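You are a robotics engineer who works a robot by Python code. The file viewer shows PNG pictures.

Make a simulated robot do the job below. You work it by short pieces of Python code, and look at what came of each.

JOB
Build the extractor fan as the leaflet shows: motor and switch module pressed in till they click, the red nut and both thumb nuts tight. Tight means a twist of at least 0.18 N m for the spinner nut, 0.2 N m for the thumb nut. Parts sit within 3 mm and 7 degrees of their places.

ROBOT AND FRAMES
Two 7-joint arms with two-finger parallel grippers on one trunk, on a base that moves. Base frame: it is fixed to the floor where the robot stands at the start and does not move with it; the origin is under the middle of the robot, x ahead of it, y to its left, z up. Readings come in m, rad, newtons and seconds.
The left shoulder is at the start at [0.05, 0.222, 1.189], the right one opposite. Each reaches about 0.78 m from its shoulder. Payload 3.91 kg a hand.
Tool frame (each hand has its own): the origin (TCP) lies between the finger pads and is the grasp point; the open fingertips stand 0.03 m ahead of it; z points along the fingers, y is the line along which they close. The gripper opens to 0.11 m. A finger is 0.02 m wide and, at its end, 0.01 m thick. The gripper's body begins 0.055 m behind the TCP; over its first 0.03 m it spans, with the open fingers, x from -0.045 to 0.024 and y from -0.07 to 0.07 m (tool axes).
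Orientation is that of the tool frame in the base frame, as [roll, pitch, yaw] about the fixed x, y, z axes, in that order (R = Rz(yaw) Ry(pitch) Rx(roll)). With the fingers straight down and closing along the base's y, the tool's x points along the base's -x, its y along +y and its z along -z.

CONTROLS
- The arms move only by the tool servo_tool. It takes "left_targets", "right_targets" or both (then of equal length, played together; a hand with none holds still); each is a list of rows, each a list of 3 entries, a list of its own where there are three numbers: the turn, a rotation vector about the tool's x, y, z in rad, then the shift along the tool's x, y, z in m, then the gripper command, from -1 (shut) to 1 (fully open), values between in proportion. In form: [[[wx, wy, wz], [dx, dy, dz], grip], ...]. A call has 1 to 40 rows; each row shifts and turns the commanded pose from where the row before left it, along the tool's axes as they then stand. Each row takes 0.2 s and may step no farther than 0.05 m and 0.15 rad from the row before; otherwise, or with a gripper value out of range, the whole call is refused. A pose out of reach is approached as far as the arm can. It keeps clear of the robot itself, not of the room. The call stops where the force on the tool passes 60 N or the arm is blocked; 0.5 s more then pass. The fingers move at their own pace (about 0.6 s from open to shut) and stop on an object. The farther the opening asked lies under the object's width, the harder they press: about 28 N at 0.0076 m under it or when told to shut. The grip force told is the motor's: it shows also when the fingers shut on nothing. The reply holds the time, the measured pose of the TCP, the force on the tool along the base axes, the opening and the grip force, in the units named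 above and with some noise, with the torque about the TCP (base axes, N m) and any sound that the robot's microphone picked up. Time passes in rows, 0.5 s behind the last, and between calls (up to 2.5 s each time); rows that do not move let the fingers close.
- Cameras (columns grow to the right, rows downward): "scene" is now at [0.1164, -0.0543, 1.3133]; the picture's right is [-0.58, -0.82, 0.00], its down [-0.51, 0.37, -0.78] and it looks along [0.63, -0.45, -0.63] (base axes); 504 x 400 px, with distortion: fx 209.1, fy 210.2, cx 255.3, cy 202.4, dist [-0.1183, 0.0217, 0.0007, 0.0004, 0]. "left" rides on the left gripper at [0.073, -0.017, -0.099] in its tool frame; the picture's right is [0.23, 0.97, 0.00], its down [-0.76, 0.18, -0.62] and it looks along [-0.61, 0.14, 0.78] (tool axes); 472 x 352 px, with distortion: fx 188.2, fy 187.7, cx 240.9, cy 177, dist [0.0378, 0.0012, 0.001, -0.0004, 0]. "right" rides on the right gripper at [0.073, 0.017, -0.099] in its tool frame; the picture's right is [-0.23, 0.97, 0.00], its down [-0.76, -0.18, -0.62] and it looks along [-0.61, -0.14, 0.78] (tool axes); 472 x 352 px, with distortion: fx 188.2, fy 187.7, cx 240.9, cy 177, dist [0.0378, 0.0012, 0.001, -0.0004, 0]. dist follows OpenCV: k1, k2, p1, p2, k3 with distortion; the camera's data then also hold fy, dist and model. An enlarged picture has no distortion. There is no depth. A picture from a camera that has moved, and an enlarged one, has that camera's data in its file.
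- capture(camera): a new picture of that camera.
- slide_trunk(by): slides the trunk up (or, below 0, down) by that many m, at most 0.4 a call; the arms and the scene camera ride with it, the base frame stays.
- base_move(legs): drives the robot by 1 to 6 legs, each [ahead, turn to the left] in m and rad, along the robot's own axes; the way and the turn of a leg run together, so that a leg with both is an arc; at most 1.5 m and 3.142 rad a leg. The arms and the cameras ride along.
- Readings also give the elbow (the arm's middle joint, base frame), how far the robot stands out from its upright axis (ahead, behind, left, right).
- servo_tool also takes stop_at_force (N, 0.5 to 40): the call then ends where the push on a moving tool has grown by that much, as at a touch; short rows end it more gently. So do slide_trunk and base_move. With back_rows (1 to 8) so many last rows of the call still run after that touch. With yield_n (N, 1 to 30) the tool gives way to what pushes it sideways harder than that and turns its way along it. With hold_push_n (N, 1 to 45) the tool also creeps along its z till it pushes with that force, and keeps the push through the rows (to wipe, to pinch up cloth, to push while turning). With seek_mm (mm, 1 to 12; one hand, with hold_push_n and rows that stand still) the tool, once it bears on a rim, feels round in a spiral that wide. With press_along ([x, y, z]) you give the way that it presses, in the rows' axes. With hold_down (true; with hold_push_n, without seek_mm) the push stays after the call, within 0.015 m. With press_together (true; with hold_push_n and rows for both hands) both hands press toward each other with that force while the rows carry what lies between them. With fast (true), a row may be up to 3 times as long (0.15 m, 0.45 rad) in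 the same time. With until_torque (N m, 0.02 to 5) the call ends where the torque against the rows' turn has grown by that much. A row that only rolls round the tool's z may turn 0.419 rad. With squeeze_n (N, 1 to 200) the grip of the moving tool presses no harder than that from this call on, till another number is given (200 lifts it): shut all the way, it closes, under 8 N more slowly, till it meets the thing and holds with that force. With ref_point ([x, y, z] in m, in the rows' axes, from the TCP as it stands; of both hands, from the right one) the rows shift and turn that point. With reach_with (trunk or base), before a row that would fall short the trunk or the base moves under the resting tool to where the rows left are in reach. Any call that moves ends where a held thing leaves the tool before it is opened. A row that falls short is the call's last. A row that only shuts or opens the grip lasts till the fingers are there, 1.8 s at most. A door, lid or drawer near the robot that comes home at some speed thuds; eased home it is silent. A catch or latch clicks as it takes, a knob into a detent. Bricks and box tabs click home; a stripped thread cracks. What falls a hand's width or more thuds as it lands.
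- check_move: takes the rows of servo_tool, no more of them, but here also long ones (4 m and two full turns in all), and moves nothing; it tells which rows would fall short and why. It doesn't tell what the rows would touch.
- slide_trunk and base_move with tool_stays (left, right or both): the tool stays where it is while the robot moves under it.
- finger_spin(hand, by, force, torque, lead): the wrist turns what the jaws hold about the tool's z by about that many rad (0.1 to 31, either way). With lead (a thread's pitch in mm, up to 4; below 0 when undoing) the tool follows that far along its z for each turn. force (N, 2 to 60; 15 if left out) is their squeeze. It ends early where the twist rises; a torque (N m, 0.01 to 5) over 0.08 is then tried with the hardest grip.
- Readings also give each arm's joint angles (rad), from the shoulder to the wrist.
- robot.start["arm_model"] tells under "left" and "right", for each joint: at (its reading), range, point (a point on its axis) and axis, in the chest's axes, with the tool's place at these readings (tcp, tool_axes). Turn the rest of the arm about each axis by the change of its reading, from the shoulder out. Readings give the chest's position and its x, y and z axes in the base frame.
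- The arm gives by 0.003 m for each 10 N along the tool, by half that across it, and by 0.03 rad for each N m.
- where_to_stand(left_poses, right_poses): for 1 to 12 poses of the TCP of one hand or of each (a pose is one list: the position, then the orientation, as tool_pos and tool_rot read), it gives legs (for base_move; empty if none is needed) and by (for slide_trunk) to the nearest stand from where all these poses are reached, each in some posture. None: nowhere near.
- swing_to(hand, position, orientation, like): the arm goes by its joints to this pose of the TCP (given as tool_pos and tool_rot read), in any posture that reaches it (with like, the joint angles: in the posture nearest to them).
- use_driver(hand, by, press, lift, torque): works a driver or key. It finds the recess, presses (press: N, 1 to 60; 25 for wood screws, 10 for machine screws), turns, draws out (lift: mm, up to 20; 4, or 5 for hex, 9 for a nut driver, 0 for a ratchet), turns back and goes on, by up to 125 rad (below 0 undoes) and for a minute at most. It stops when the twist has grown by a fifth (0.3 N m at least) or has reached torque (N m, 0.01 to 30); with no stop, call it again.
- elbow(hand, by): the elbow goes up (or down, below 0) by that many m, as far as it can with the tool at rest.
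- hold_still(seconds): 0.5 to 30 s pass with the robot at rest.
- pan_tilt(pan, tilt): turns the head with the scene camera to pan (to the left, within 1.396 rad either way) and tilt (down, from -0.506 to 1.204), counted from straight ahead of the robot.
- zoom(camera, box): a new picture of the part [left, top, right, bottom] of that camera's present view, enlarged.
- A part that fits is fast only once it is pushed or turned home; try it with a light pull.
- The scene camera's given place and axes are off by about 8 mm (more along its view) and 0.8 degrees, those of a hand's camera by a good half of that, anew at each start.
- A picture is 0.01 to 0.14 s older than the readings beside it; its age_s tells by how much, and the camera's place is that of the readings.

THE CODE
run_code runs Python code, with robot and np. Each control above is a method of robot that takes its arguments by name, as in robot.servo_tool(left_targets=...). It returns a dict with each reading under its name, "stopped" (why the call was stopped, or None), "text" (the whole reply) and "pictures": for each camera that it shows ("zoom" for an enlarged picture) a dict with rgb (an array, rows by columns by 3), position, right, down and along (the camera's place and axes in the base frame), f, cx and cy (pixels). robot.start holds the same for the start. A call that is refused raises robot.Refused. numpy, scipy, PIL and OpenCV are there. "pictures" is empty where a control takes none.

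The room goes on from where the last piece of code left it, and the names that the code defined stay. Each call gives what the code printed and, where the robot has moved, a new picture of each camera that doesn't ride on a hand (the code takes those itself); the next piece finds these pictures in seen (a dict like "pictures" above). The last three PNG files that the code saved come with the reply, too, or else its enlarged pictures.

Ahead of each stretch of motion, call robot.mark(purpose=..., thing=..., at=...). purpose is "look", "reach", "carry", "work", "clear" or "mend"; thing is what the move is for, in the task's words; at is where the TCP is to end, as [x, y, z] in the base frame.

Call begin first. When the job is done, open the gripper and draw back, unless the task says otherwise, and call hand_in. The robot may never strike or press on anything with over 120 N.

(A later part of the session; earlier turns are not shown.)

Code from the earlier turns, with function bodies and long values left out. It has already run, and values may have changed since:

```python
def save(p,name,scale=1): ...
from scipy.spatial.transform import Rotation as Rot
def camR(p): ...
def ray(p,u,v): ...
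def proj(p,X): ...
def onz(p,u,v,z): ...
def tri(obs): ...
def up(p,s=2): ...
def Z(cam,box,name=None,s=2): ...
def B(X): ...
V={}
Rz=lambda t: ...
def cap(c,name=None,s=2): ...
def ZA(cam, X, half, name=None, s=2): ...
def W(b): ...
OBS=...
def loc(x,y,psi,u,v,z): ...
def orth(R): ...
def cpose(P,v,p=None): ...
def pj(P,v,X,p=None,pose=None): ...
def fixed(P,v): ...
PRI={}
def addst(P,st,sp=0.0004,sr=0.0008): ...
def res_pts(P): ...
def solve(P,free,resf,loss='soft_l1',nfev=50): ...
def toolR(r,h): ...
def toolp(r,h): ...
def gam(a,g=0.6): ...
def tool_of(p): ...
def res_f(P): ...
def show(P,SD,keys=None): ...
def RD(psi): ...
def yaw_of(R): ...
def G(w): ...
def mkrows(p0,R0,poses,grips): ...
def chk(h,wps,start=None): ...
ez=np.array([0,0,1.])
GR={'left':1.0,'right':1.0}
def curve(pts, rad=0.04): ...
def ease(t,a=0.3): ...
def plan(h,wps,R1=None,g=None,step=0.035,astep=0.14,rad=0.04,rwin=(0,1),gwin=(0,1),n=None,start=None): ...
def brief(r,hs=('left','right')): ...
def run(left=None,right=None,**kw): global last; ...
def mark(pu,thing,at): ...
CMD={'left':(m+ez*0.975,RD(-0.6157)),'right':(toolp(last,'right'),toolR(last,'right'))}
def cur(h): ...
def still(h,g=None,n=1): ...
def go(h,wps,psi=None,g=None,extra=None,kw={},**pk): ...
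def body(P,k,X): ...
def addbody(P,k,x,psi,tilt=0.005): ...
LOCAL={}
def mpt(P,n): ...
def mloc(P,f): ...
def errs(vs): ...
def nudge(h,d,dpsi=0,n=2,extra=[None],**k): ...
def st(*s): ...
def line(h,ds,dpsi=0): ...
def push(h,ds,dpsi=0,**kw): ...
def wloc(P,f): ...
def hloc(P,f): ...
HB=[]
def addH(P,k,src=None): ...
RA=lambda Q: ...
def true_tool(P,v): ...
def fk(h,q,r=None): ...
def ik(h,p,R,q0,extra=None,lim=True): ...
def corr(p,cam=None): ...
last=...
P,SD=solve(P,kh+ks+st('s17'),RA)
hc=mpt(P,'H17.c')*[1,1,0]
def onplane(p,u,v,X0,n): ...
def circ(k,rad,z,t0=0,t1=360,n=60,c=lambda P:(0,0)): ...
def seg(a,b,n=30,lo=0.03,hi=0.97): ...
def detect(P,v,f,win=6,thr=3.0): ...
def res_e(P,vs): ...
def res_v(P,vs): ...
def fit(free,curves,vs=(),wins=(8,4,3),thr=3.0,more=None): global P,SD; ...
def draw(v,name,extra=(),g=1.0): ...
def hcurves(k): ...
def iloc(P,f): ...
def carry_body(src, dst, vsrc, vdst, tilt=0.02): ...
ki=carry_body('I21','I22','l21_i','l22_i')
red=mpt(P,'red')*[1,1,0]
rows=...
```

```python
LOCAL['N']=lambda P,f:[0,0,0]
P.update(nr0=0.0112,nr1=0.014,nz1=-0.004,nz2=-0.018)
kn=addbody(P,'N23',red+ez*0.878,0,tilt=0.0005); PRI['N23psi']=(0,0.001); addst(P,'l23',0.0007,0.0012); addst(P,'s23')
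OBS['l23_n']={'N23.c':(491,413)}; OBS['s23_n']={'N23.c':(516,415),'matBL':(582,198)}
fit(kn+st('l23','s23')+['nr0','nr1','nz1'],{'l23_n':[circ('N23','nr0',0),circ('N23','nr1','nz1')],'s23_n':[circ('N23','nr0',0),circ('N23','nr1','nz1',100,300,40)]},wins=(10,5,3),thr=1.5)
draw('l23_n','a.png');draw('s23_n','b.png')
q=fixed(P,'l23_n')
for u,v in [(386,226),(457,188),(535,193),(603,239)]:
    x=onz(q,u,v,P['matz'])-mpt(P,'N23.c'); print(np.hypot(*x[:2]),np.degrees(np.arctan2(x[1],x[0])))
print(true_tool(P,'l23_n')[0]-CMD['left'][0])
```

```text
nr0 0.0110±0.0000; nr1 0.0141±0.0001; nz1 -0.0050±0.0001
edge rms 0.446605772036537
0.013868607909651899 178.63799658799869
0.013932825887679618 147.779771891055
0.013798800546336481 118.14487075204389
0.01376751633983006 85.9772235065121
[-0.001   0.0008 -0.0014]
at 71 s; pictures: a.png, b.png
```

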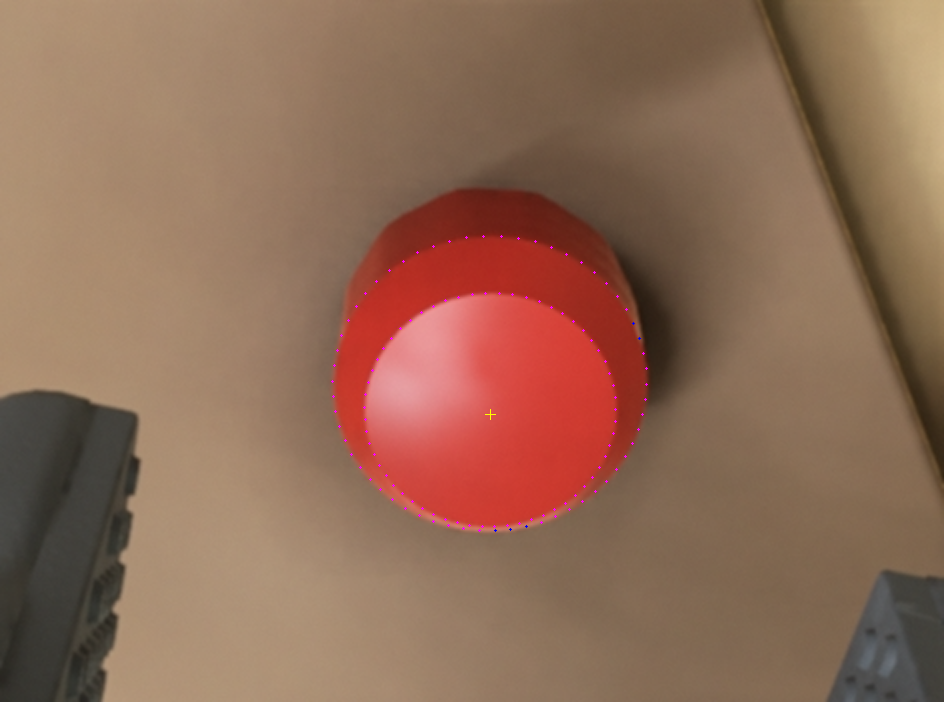

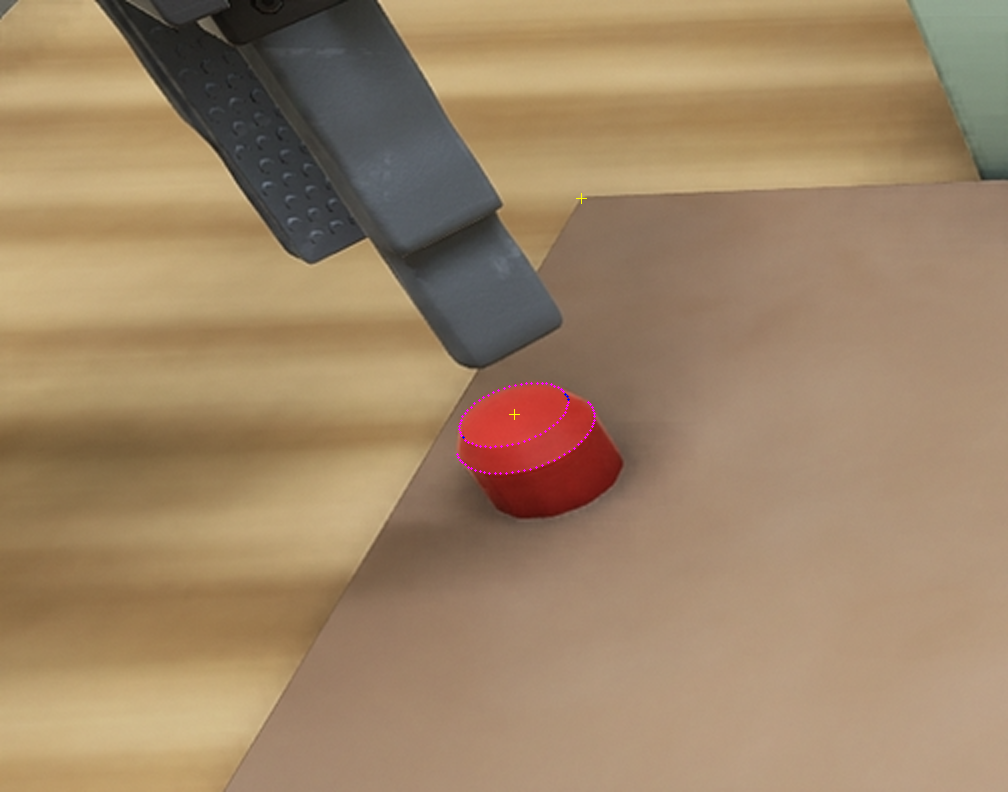

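```python
red=mpt(P,'N23.c')*[1,1,0]; print(mpt(P,'N23.c'))
go('left',[red+[0.0004,-0.0003,0.8933]],-0.82,step=0.02,extra=[None,-1.0])
V['l24_n']=ZA('left',red+ez*0.87,55,'c.png')
assert 0.024<last['left_opening']<0.03
mark('carry','red nut',hc+ez*0.966)
go('left',[red+ez*1.01,hc+ez*1.015,hc+ez*0.976],-0.32,rad=[0.11,0.035],rwin=(0.15,0.9),extra=[None,None])
V['l25_n']=ZA('left',hc+ez*0.945,150,'a.png'); V['s25_n']=Z('scene',[195,108,335,219],'b.png'); V['r25_n']=ZA('right',hc+ez*0.94,80,'c.png')
```

```text
[ 0.7272 -0.0947  0.8782]
rows 6
t 72.2 stopped: None
  left p [ 0.7277 -0.0944  0.8922] yaw -0.8206 z [ 0.0012  0.0025 -1.    ] F [-0.7, -1.0, -0.1] M [-0.03, 0.03, 0.02] open 0.0269 gf 27.7 
    q [1.672, 0.892, -1.707, 1.475, 1.639, -1.524, 0.105] elbowB [0.4678 0.2917 1.0949]
  >> left_mean force: [0.2, 0.06, 0.13]
  >> right_mean force: [-0.08, -0.08, -0.06]
  >> left joints allow a turn about the tool's z of: [2.967, -2.793]
  chest [0.1511, -0.2052, 1.0776]
rows 20
t 76.3 stopped: None
  left p [ 0.5688 -0.3868  0.9757] yaw -0.3246 z [-0.0052  0.0001 -1.    ] F [-0.3, -0.2, 0.1] M [-0.02, 0.03, -0.01] open 0.0269 gf 27.8 
    q [1.819, 0.117, -1.625, 1.344, 1.82, -1.602, 1.251] elbowB [0.5535 0.0926 1.1515]
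  >> left_mean force: [0.04, -0.36, -0.01]
  >> right_mean force: [-0.42, 0.05, 0.13]
  >> left joints allow a turn about the tool's z of: [4.189, -1.745]
  chest [0.1524, -0.2054, 1.0795]
at 76 s; pictures: scene, a.png, b.png, c.png
```

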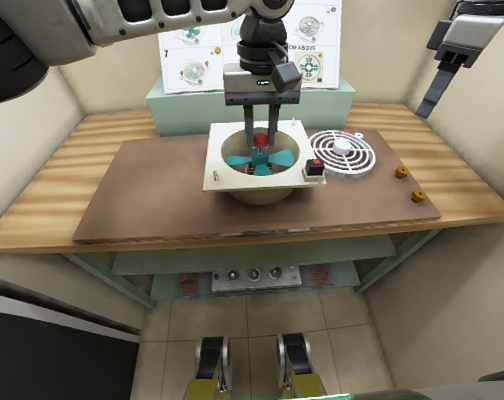

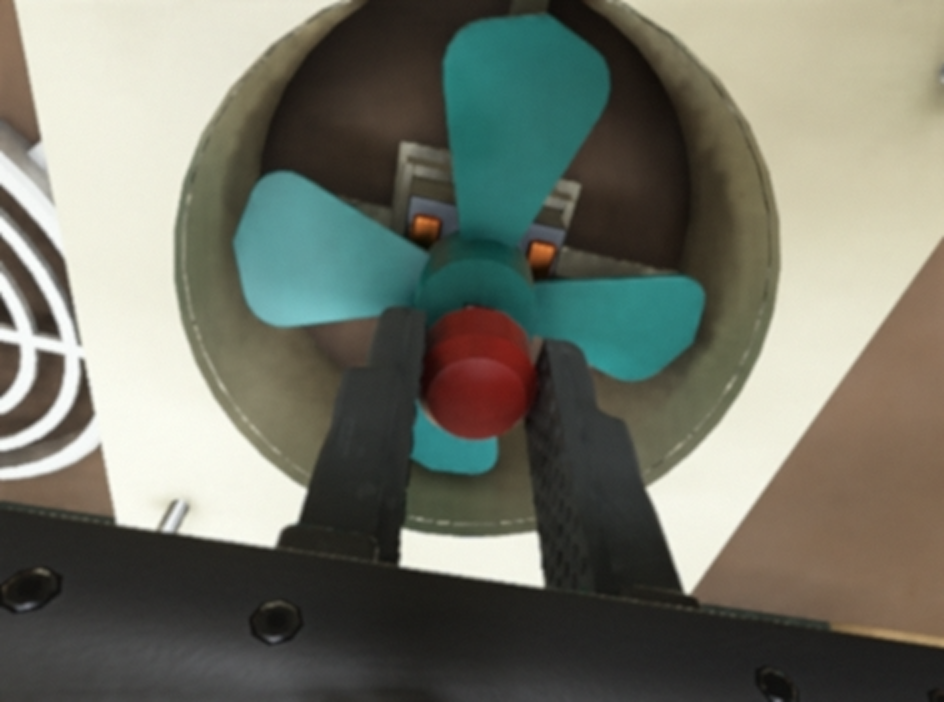

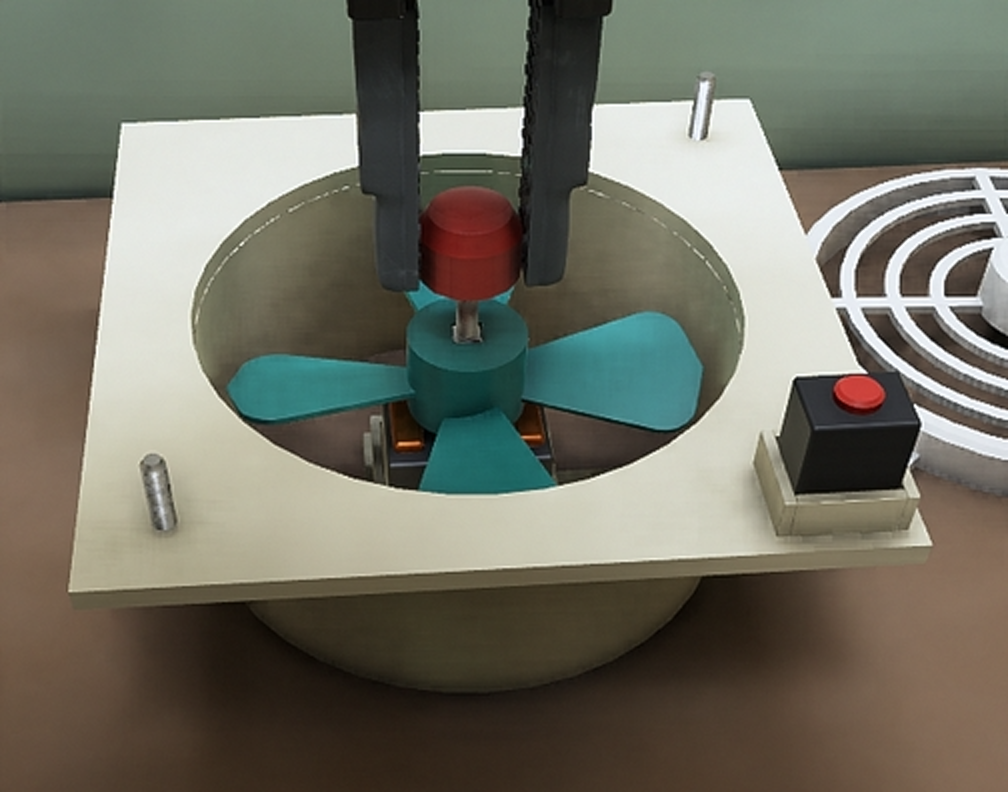

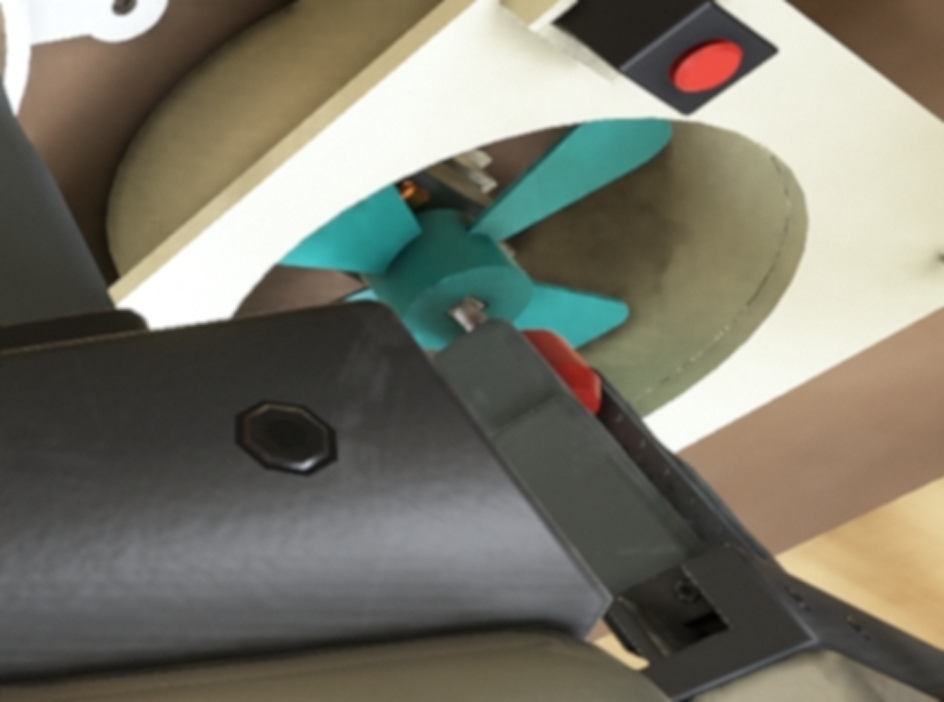

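```python
V['l25_z']=ZA('left',hc+ez*0.955,50); V['s25_z']=ZA('scene',hc+ez*0.945,42)
addst(P,'l25',0.0007,0.0012); addst(P,'s25'); kn=addbody(P,'N25',hc+ez*0.9615,0,tilt=0.01); PRI['N25psi']=(0,0.001)
OBS['l25_n']={'N25.c':(477,401)}; OBS['s25_n']={'N25.c':(471,209)}
def ncurves(k,az): return [circ(k,'nr0',0),circ(k,'nr1','nz1',az-100,az+100,40),circ(k,0.01375,'nz2',az-60,az+60,30)]
fit(kn+st('l25','s25'),{'l25_n':hcurves('H17'),'s25_n':hcurves('H17')},wins=(8,4))
OBS['l25_n']={};OBS['s25_n']={}
fit(kn+st('l25','s25'),{'l25_n':hcurves('H17'),'s25_n':hcurves('H17'),'l25_z':ncurves('N25',175),'s25_z':ncurves('N25',157)},wins=(7,4,3),thr=1.2)
print(mpt(P,'N25.c'),P['N25a'],P['N25b'],[SD[k] for k in kn[:3]],'need',mpt(P,'H17.tip')-body(P,'N25',[0,0,-0.018]))
tp,tR=true_tool(P,'l25_n'); print('in tool',(mpt(P,'N25.c')-tp)@tR,'tool-cmd',tp-CMD['left'][0])
draw('l25_z','a.png',g=0.7);draw('s25_z','b.png',g=0.7)
```

```text
edge rms 0.5930552630841446

edge rms 0.6539901913559137
[ 0.5686 -0.3874  0.9605] 0.0018324506444412747 0.006901835499287223 [np.float64(0.00010177407745544658), np.float64(6.522794598083833e-05), np.float64(8.939104876924655e-05)] need [-0.0001  0.0005 -0.009 ]
in tool [-0.0007  0.      0.0142] tool-cmd [-0.0004 -0.0001 -0.0013]
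at 76 s; pictures: a.png, b.png
```

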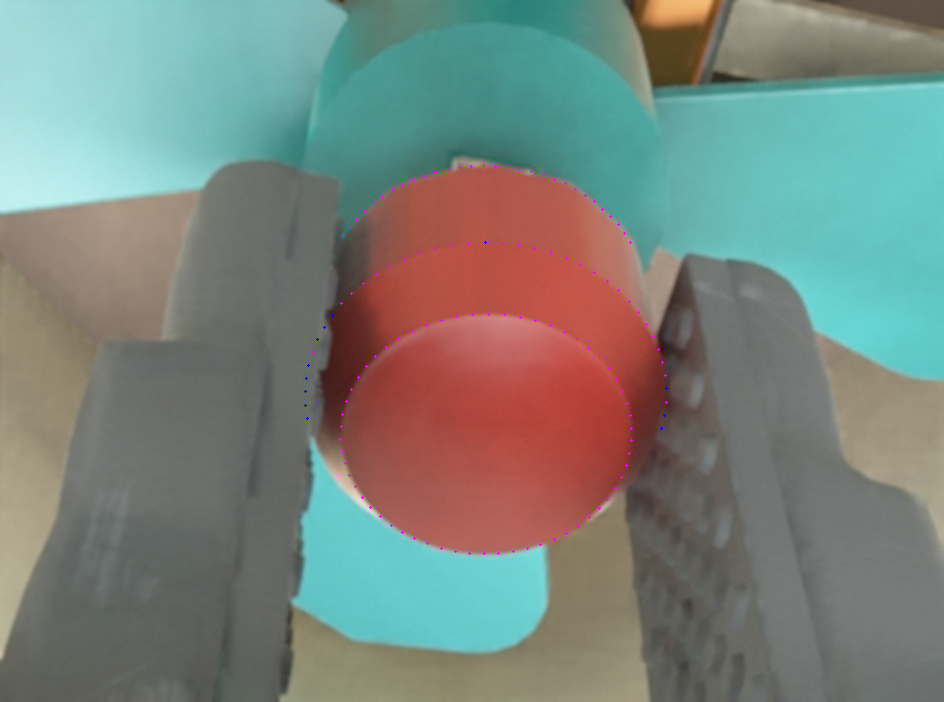

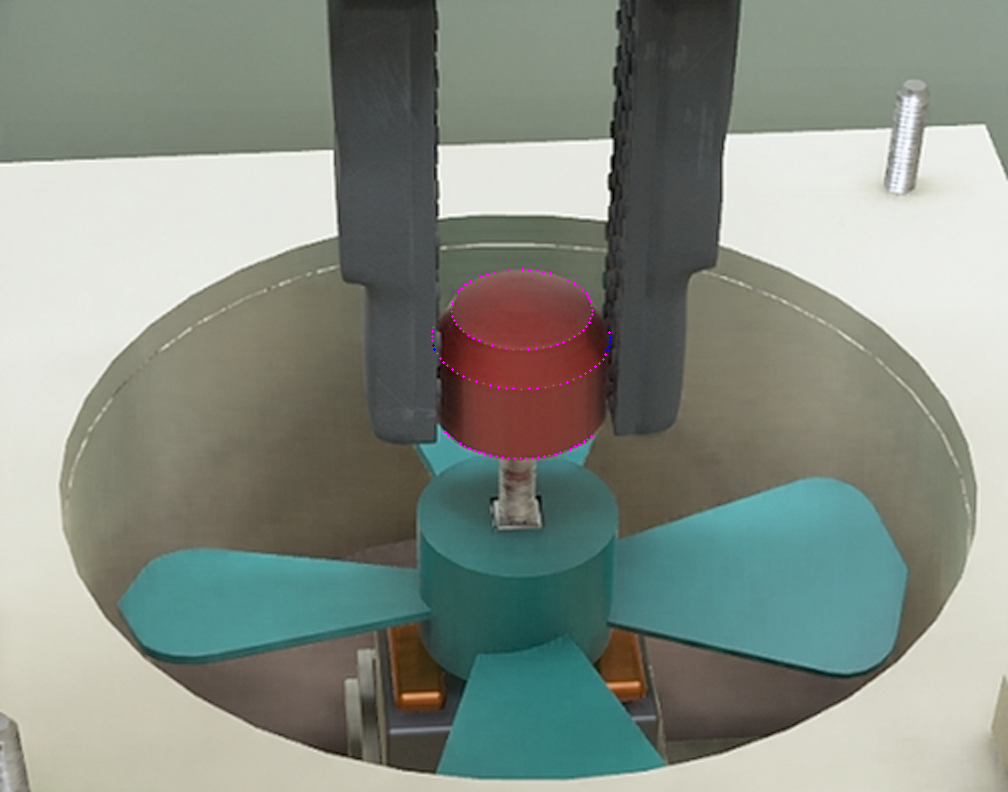

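```python
r=push('left',[[-0.0002,0.0004,-0.003]]+[[0,0,-0.003]]*2+[[0,0,-0.002]]*7,stop_at_force=4)
NS=[25]
def meas_red(z=None,dr=True):
    global P
    n=NS[-1]+1; NS.append(n); s=f's{n}'; k=f'N{n}'; hk=f'H{n}'
    V[s+'_n']=Z('scene',[195,108,335,219]); V[s+'_z']=ZA('scene',hc+ez*0.945,42); V[f'l{n}_n']=ZA('left',hc+ez*0.945,150); V[f'l{n}_z']=ZA('left',hc+ez*0.945,50)
    addst(P,s,0.0002,0.0003); addst(P,f'l{n}',0.0007,0.0012); kh=addH(P,hk,HB[-1])
    tp,tR=cur('left'); kn=addbody(P,k,hc+ez*(z or tp[2]-0.0142),0,tilt=0.01); PRI[k+'psi']=(0,0.001)
    az=np.degrees(yaw_of(tR))+193
    cv={f'l{n}_n':hcurves(hk),s+'_n':hcurves(hk)}
    fit(kh+st(f'l{n}',s),cv,wins=(10,6,3))
    cv[s+'_z']=ncurves(k,157)
    fit([k+'z'],{s+'_z':cv[s+'_z']},wins=(12,6),thr=1.2)
    cv[f'l{n}_z']=ncurves(k,az)
    fit(kn+kh+st(f'l{n}',s),cv,wins=(8,4,3),thr=1.2)
    print('nut rel housing',mpt(P,k+'.c')-mpt(P,hk+'.c'),'tilt %.3f %.3f'%(P[k+'a'],P[k+'b']),'housing',mpt(P,hk+'.c'),P[hk+'psi'])
    tp,tR=true_tool(P,f'l{n}_n'); print('in tool',(mpt(P,k+'.c')-tp)@tR)
    if dr: draw(f'l{n}_z','a.png',g=0.7);draw(s+'_z','b.png',g=0.7)
meas_red()
```

```text
t 78.7 stopped: stopped in row 9 (left hand): the force on the tool changed by as much as was asked; the commanded pose now lies on the row's line, as far along as the tool got
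  left p [ 0.568  -0.3864  0.9593] yaw -0.3246 z [-0.0045  0.0022 -1.    ] F [0.2, 0.6, -0.5] M [0.01, 0.0, -0.01] open 0.0269 gf 28.3 
    q [1.789, 0.122, -1.637, 1.365, 1.796, -1.578, 1.26] elbowB [0.5526 0.0893 1.1452]
  >> left joints allow a turn about the tool's z of: [4.189, -1.745]
  >> stopped in row 9 (left hand): the force on the tool changed by as much as was asked; the commanded pose now lies on the row's line, as far along as the tool got
  chest [0.1523, -0.2054, 1.0795]
H26x 0.5682±0.0003; H26y -0.3866±0.0002; H26z 0.9319±0.0001; H26psi -0.3171±0.0009; H26a -0.0001±0.0004; H26b -0.0000±0.0004
edge rms 0.5265961559801897

edge rms 1.5588443943180725
H26x 0.5681±0.0003; H26y -0.3866±0.0002; H26z 0.9320±0.0001; H26psi -0.3170±0.0009; H26a -0.0001±0.0004; H26b 0.0001±0.0004
edge rms 0.6692842942992597
nut rel housing [-0.0002  0.      0.0122] tilt 0.001 0.005 housing [ 0.5681 -0.3866  0.932 ] -0.3170339458326913
in tool [-0.0006  0.      0.0142]
at 79 s; pictures: scene, a.png, b.png
```

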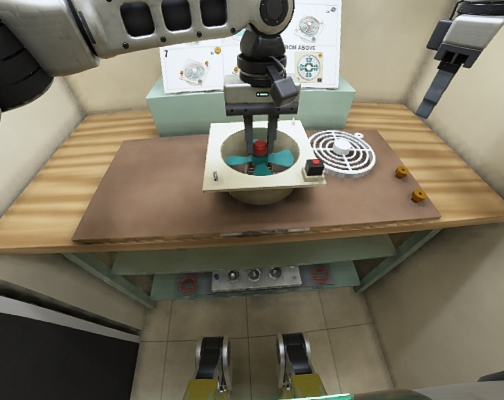

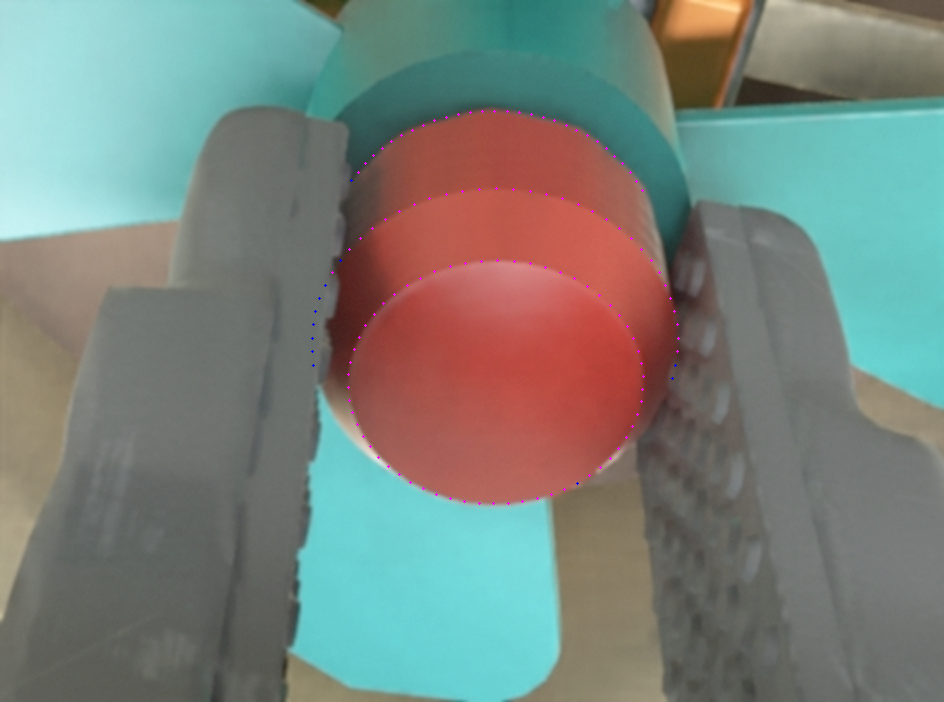

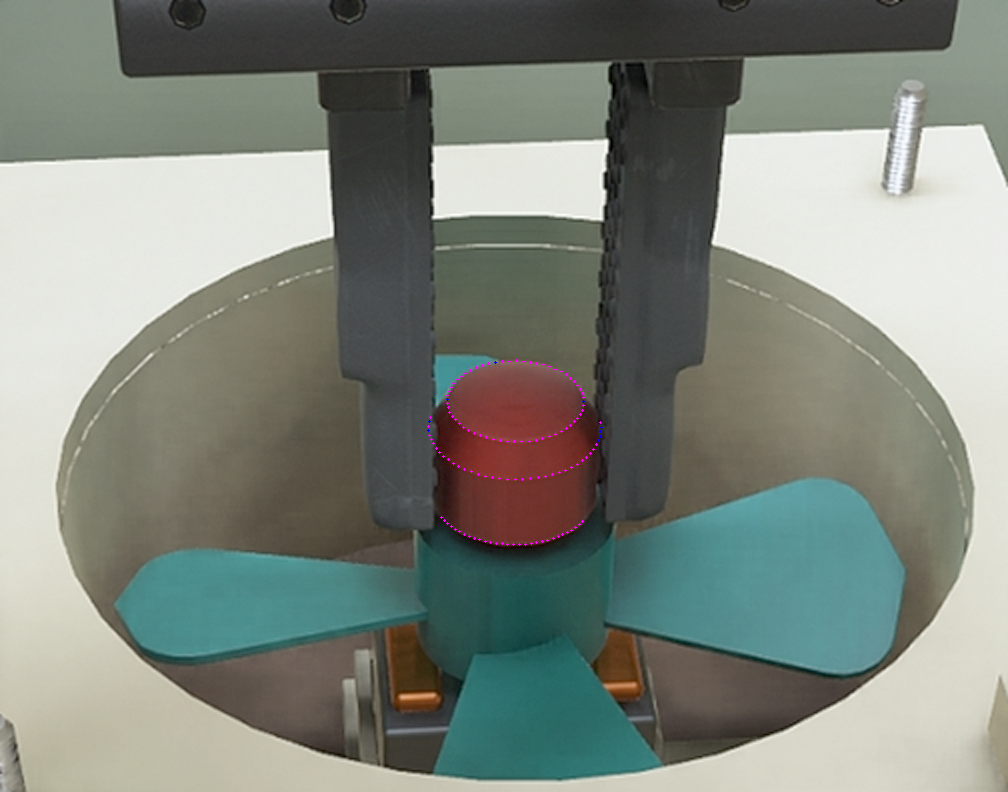

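```python
mark('work','red nut',hc+ez*0.955)
last=robot.finger_spin(hand='left',by=6.28,force=15,torque=0.28,lead=1.0); brief(last,['left'])
meas_red()
```

```text
t 90.7 stopped: None
  left p [ 0.5699 -0.3877  0.9595] yaw 2.8156 z [-0.002   0.0034 -1.    ] F [-0.7, -0.6, 0.3] M [0.0, 0.01, -0.04] open 0.0421 gf 0.0 
    q [1.515, 0.084, -1.251, 1.36, 1.449, -1.869, -1.868] elbowB [0.5615 0.0798 1.0656]
  >> left_mean force: [0.4, 0.29, 0.13]
  >> right_mean force: [-0.34, -0.13, 0.08]
  >> fingers rolled: 6.283
  >> strokes: 3
  chest [0.1519, -0.2048, 1.0774]
H27x 0.5684±0.0003; H27y -0.3866±0.0002; H27z 0.9319±0.0001; H27psi -0.3185±0.0009; H27a -0.0002±0.0005; H27b 0.0001±0.0004
edge rms 0.45359792268969745

edge rms 1.6674181080594752
H27x 0.5685±0.0003; H27y -0.3866±0.0002; H27z 0.9319±0.0001; H27psi -0.3186±0.0009; H27a -0.0002±0.0005; H27b 0.0001±0.0004
edge rms 0.5997024869120912
nut rel housing [-0.     -0.0001  0.0112] tilt -0.003 -0.007 housing [ 0.5685 -0.3866  0.9319] -0.31858159443728223
in tool [ 0.0005 -0.0002  0.0145]
at 91 s; pictures: scene, a.png, b.png
```

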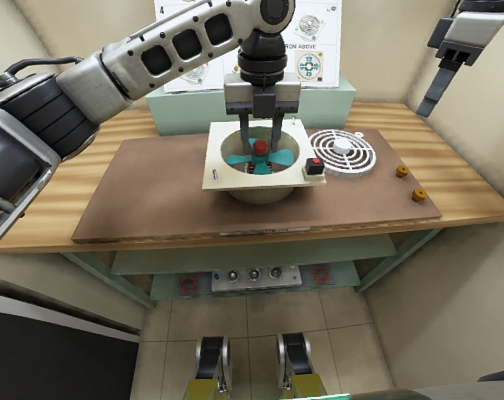

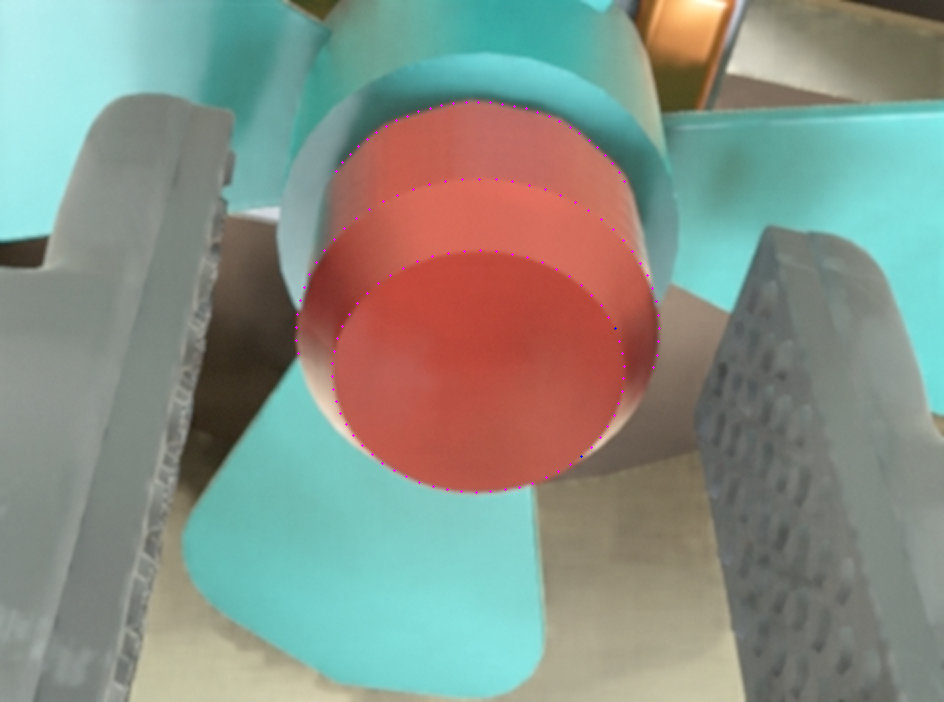

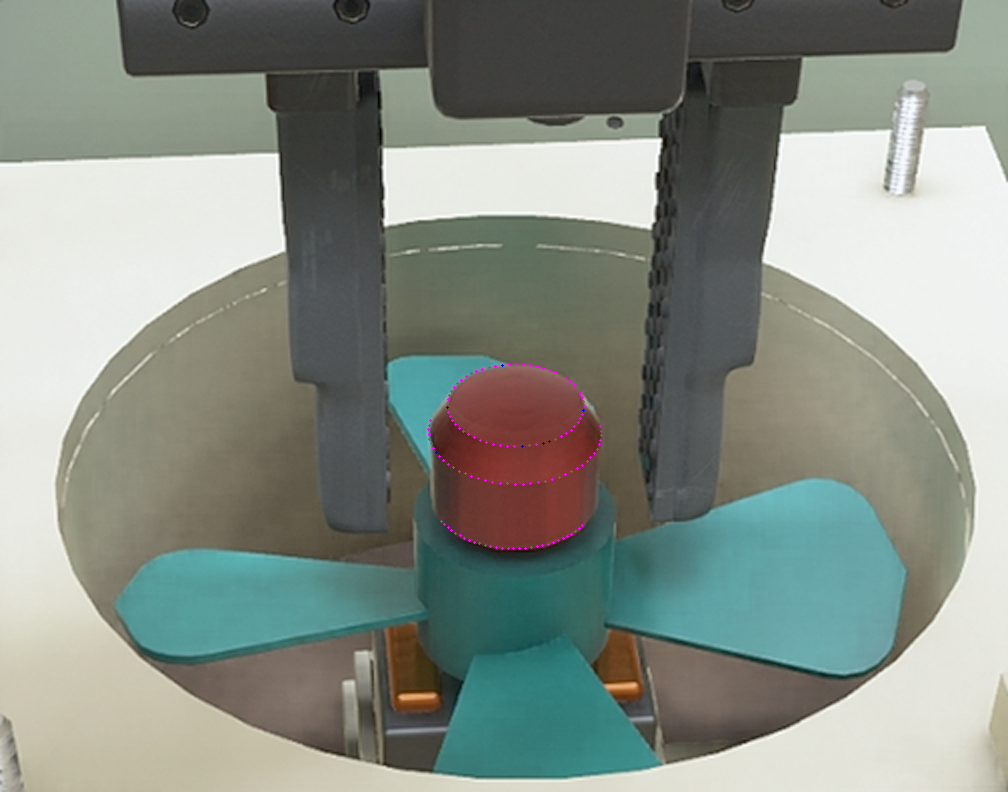

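```python
last=robot.finger_spin(hand='left',by=26,force=15,torque=0.28,lead=1.0); brief(last,['left'])
meas_red()
```

```text
t 142.9 stopped: the twist at the wrist rose to the torque asked for
  left p [ 0.5703 -0.3867  0.9541] yaw -2.5606 z [-0.0061  0.0039 -1.    ] F [-1.4, 0.2, -0.8] M [0.02, 0.01, 0.05] open 0.0424 gf 0.1 
    q [1.401, 0.04, -1.101, 1.358, 1.293, -1.981, -0.988] elbowB [0.5621 0.0692 1.0329]
  >> left_mean force: [-0.04, 0.04, 0.14]
  >> right_mean force: [0.14, -0.01, 0.31]
  >> fingers rolled: 18.919
  >> strokes: 9
  chest [0.152, -0.2049, 1.0776]
H28x 0.5683±0.0003; H28y -0.3867±0.0002; H28z 0.9319±0.0001; H28psi -0.3187±0.0009; H28a -0.0002±0.0005; H28b 0.0001±0.0004
edge rms 0.45032258745841536

edge rms 1.7438711185781897
H28x 0.5683±0.0002; H28y -0.3867±0.0002; H28z 0.9319±0.0000; H28psi -0.3192±0.0009; H28a -0.0003±0.0005; H28b 0.0000±0.0004
edge rms 0.7658317194158348
nut rel housing [ 0.0001 -0.0002  0.0081] tilt 0.003 -0.002 housing [ 0.5683 -0.3867  0.9319] -0.31921738232352487
in tool [-0.0002  0.      0.0144]
at 143 s; pictures: scene, a.png, b.png
```

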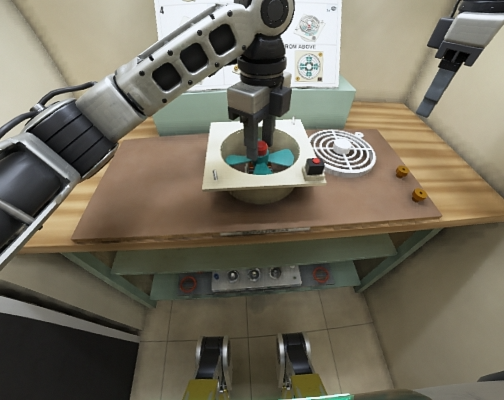

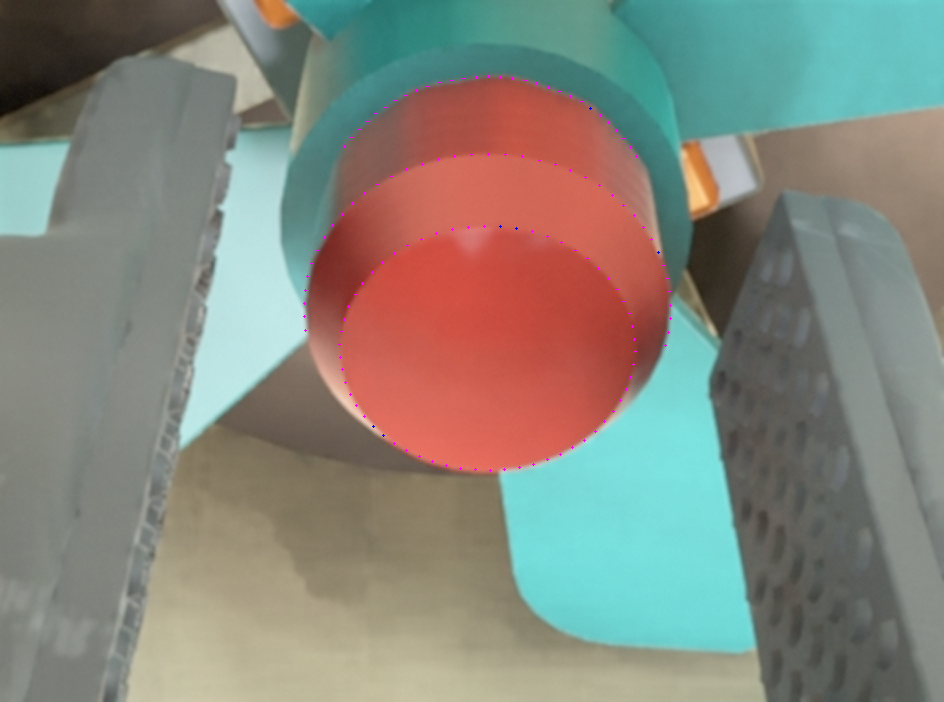

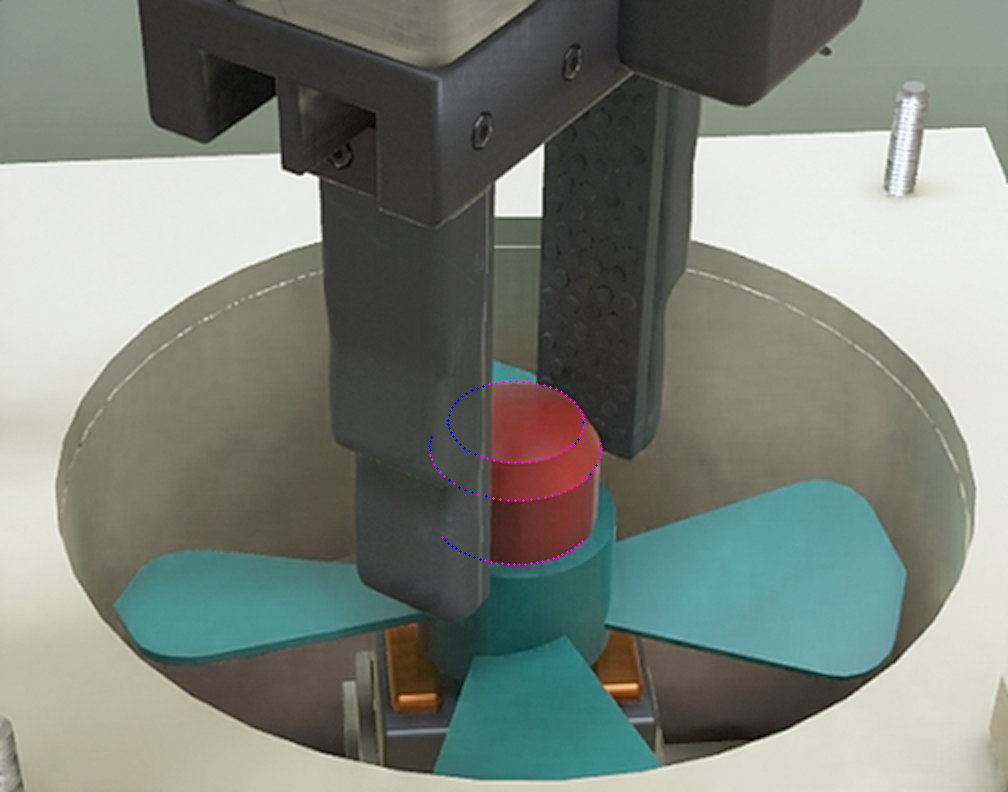

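```python
park=W([0.69,0.12,1.07])
mark('clear','red nut',park)
last=robot.slide_trunk(by=0.10,tool_stays='right'); brief(last)
GR['left']=G(last['left_opening']); CMD['left']=(toolp(last,'left'),toolR(last,'left'))
rows=plan('left',[park],None,start=CMD['left']); print(robot.check_move(left_targets=rows)['text'])
go('left',[park])
V['s29_g']=Z('scene',[285,140,400,231],'a.png'); V['r29_g']=Z('right',[185,95,350,218],'b.png'); V['s29_h']=Z('scene',[200,143,325,242],'c.png'); V['r29_t']=Z('right',[165,0,305,104])
```

```text
t 145.0 stopped: None
  left p [ 0.5694 -0.3864  1.0543] yaw -2.5586 z [-0.0061  0.0039 -1.    ] F [-0.1, 0.7, -0.3] M [0.02, 0.04, 0.01] open 0.0424 gf 0.1 
    q [1.401, 0.04, -1.1, 1.36, 1.293, -1.983, -0.986] elbowB [0.5594 0.0685 1.1333]
  right p [ 0.4671 -0.6635  1.049 ] yaw 0.4116 z [-0.0011 -0.     -1.    ] F [0.9, -0.8, -0.2] M [0.01, -0.01, 0.03] open 0.0618 gf 0.1 
    q [1.799, 1.063, -1.667, 1.686, 1.693, -1.662, -0.14] elbowB [ 0.4138 -0.623   1.2117]
  chest [0.1519, -0.206, 1.1759]
every row is in reach
rows 13
t 148.0 stopped: None
  left p [ 0.6899 -0.115   1.0719] yaw -2.5586 z [-0.0061  0.0039 -1.    ] F [-0.7, 0.0, -0.6] M [-0.02, -0.02, 0.01] open 0.0424 gf 0.2 
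    q [1.606, 0.88, -1.349, 1.599, 1.604, -1.826, -1.482] elbowB [0.4704 0.2912 1.1887]
  >> left joints allow a turn about the tool's z of: [1.396, -4.363]
  chest [0.1514, -0.2053, 1.179]
at 148 s; pictures: scene, a.png, b.png, c.png
```

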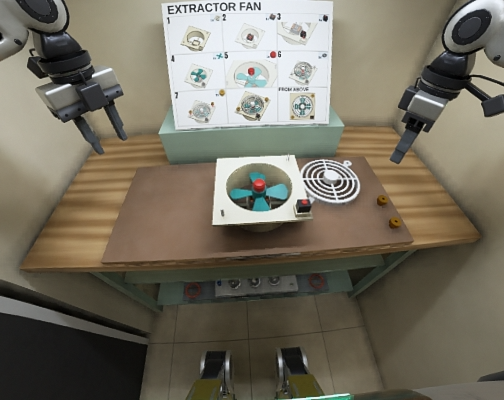

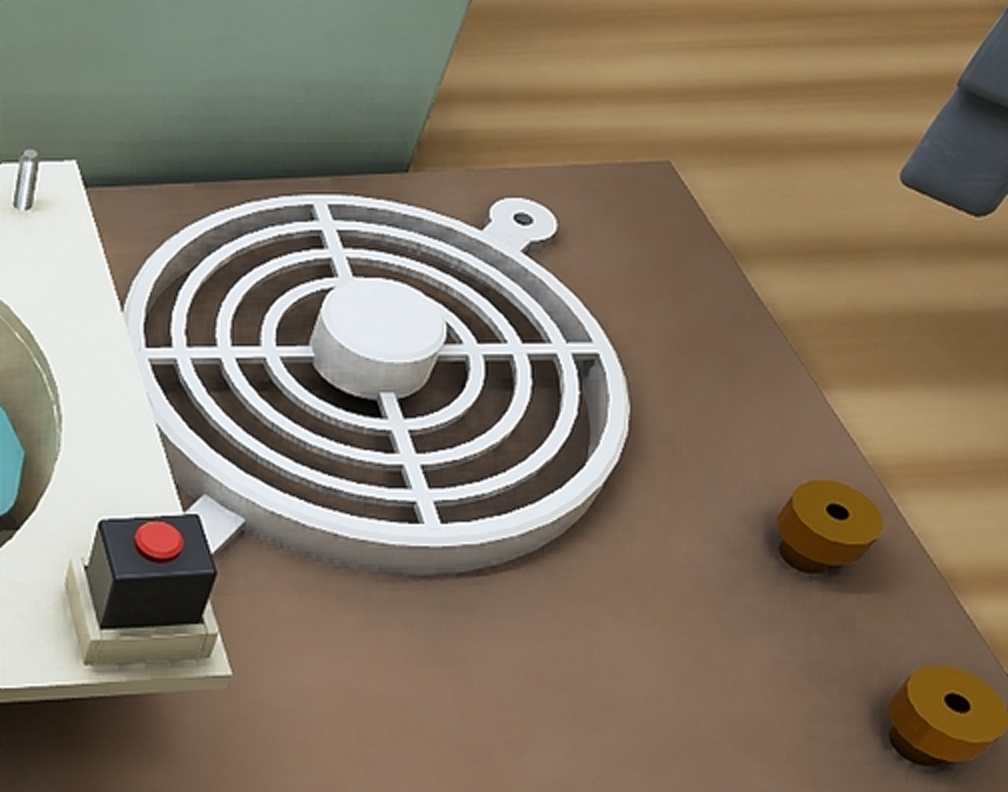

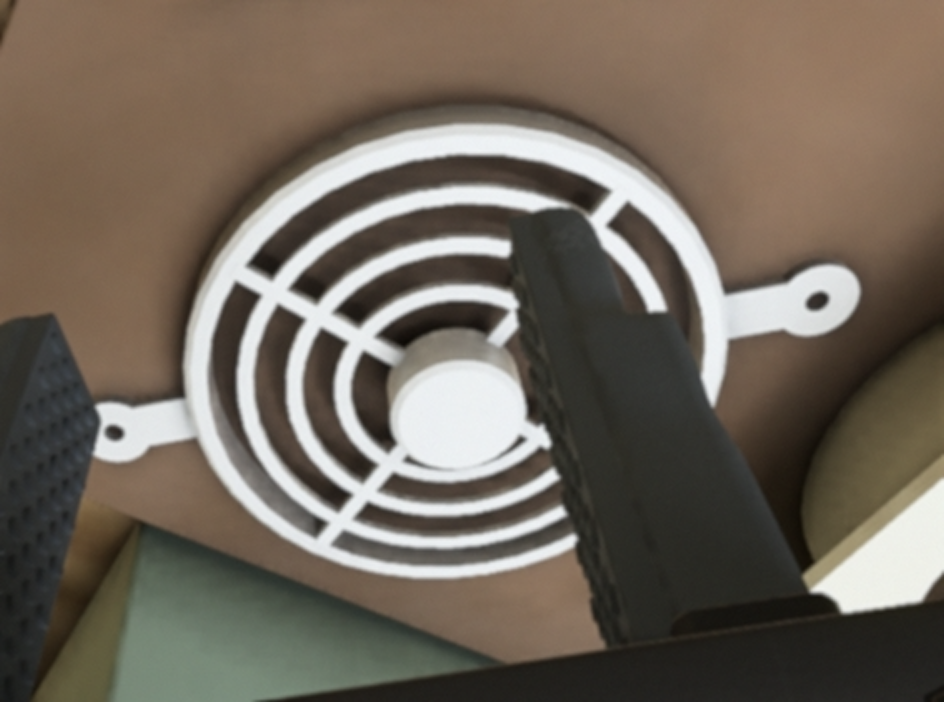

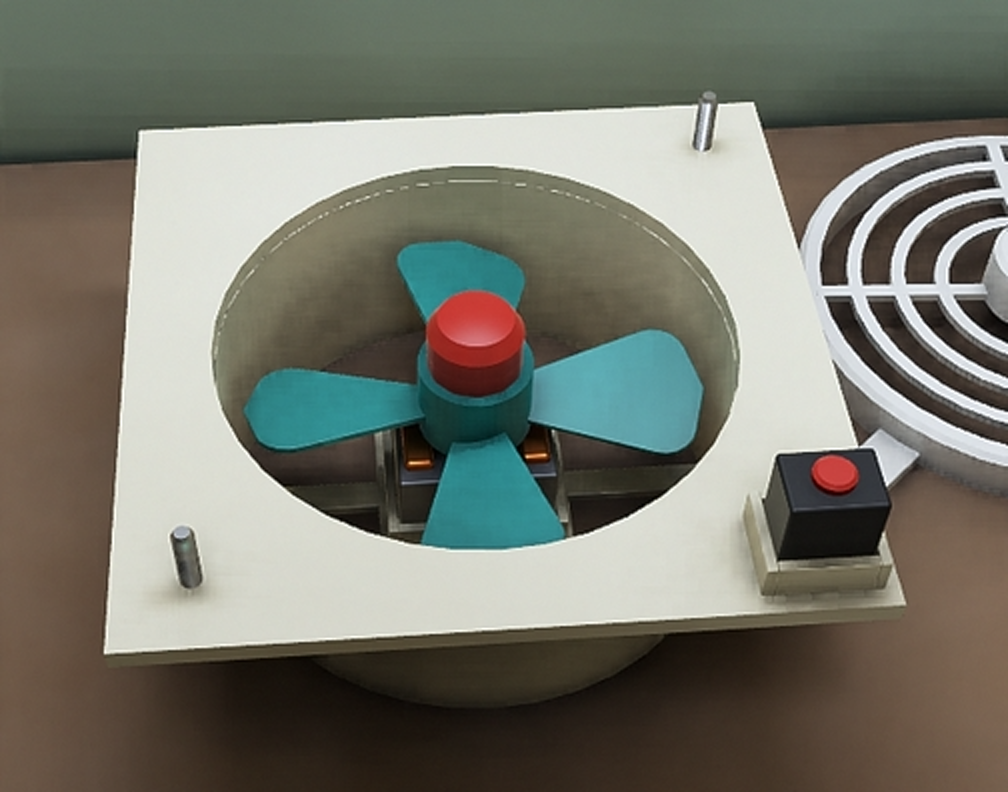

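```python
def gloc(P,f): return dict(c=[0,0,0],e1=[-P['ge'],0,0],e2=[P['ge'],0,0],top=[0,0,P['gtop']])[f]
LOCAL['G']=gloc; P.update(ge=0.112,gtop=0.028,gr=0.0185,gz=0.011,gri=0.074,ger=0.012,ghr=0.0036,gr1=0.027,gr2=0.031,gr3=0.042,gr4=0.046,gr5=0.057,gr6=0.061)
kg=addbody(P,'G29',(mpt(P,'e1')+mpt(P,'e2'))/2,-1.16,tilt=0.0005); addst(P,'r29',0.0007,0.0012); addst(P,'s29'); kh=addH(P,'H29',HB[-1])
OBS['s29_g']={'G29.e2':(522,218),'G29.top':(385,316),'matBR':(668,161),'n1':(957,703),'n2':(837,511),'H29.hFR':(232,674),'H29.hBR':(76,160),'H29.tBR':(30,154),'e2':(522,218)}
OBS['r29_g']={'G29.e1':(817,301),'G29.e2':(114,432),'G29.top':(459,419),'e1':(817,301),'e2':(114,432)}
OBS['s29_h']={'H29.hFL':(104,654),'H29.hFR':(906,604),'H29.hBL':(139,130),'H29.hBR':(753,102),'H29.tFL':(181,532),'H29.tBR':(709,96)}
fit(kg+kh+st('r29','s29')+['ge','gtop'],{'s29_h':hcurves('H29')},['s29_g','r29_g'],wins=(3,))
q=fixed(P,'s29_g'); q2=fixed(P,'r29_g'); gc=mpt(P,'G29.c')
print('knob r',[np.linalg.norm((onz(q2,u,v,gc[2]+P['gtop']-0.002)-gc)[:2]) for u,v in [(390,415),(528,412)]])
X,e=tri([(q,571,348),(q2,275,292)]); print('ring top',X,e,np.linalg.norm((X-gc)[:2]))
X,e=tri([(q,474,350),(q2,360,340)]); print('ring top',X,e,np.linalg.norm((X-gc)[:2]))
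print('ear in housing frame',(mpt(P,'G29.e1')-mpt(P,'H29.c'))@Rz(P['H29psi']))
```

```text
G29x 0.5648±0.0004; G29y -0.5982±0.0003; G29z 0.8654±0.0007; G29psi -1.1594±0.0026; G29a -0.0000±0.0005; G29b -0.0000±0.0005; H29x 0.5681±0.0003; H29y -0.3871±0.0003; H29z 0.9319±0.0000; H29psi -0.3188±0.0009; H29a -0.0002±0.0005; H29b -0.0001±0.0005; ge 0.1120±0.0004; gtop 0.0265±0.0006
edge rms 0.28987918835943904
knob r [np.float64(0.0203023548150426), np.float64(0.02084969832226473)]
ring top [ 0.5389 -0.6581  0.8794] [0.0008 0.0008] 0.06522905268972884
ring top [ 0.5523 -0.6304  0.8763] [0.0005 0.0005] 0.03450127015911787
ear in housing frame [-0.0116 -0.1181 -0.0665]
at 148 s; pictures: none, as the robot has not moved
```

```python
g0=mpt(P,'G29.c')*[1,1,0]
mark('reach','grille',g0+ez*0.909)
go('right',[g0+ez*0.985,g0+ez*0.935],P['G29psi']+np.pi/2,rad=0.045,step=0.03,extra=[None])
V['r30_g']=ZA('right',g0+ez*0.875,150,'a.png'); V['s30_g']=Z('scene',[285,140,400,231],'b.png')
addst(P,'r30',0.0007,0.0012); addst(P,'s30')
print(pj(P,'r30_g',np.array([mpt(P,'G29.'+n) for n in ('e1','e2','top')])))
```

```text
rows 10
t 150.2 stopped: None
  right p [ 0.565  -0.5982  0.9347] yaw 0.4116 z [ 0.0008  0.0008 -1.    ] F [0.5, -0.6, -0.2] M [-0.01, -0.03, 0.02] open 0.0618 gf 0.0 
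    q [1.576, 0.684, -1.749, 1.389, 1.606, -1.4, -0.063] elbowB [ 0.4981 -0.5415  1.1713]
  >> right joints allow a turn about the tool's z of: [2.967, -2.793]
  chest [0.1507, -0.2061, 1.1755]
[[848.0154 260.1828]
 [126.2485 412.5955]
 [454.6126 385.8687]]
at 150 s; pictures: scene, a.png, b.png
```

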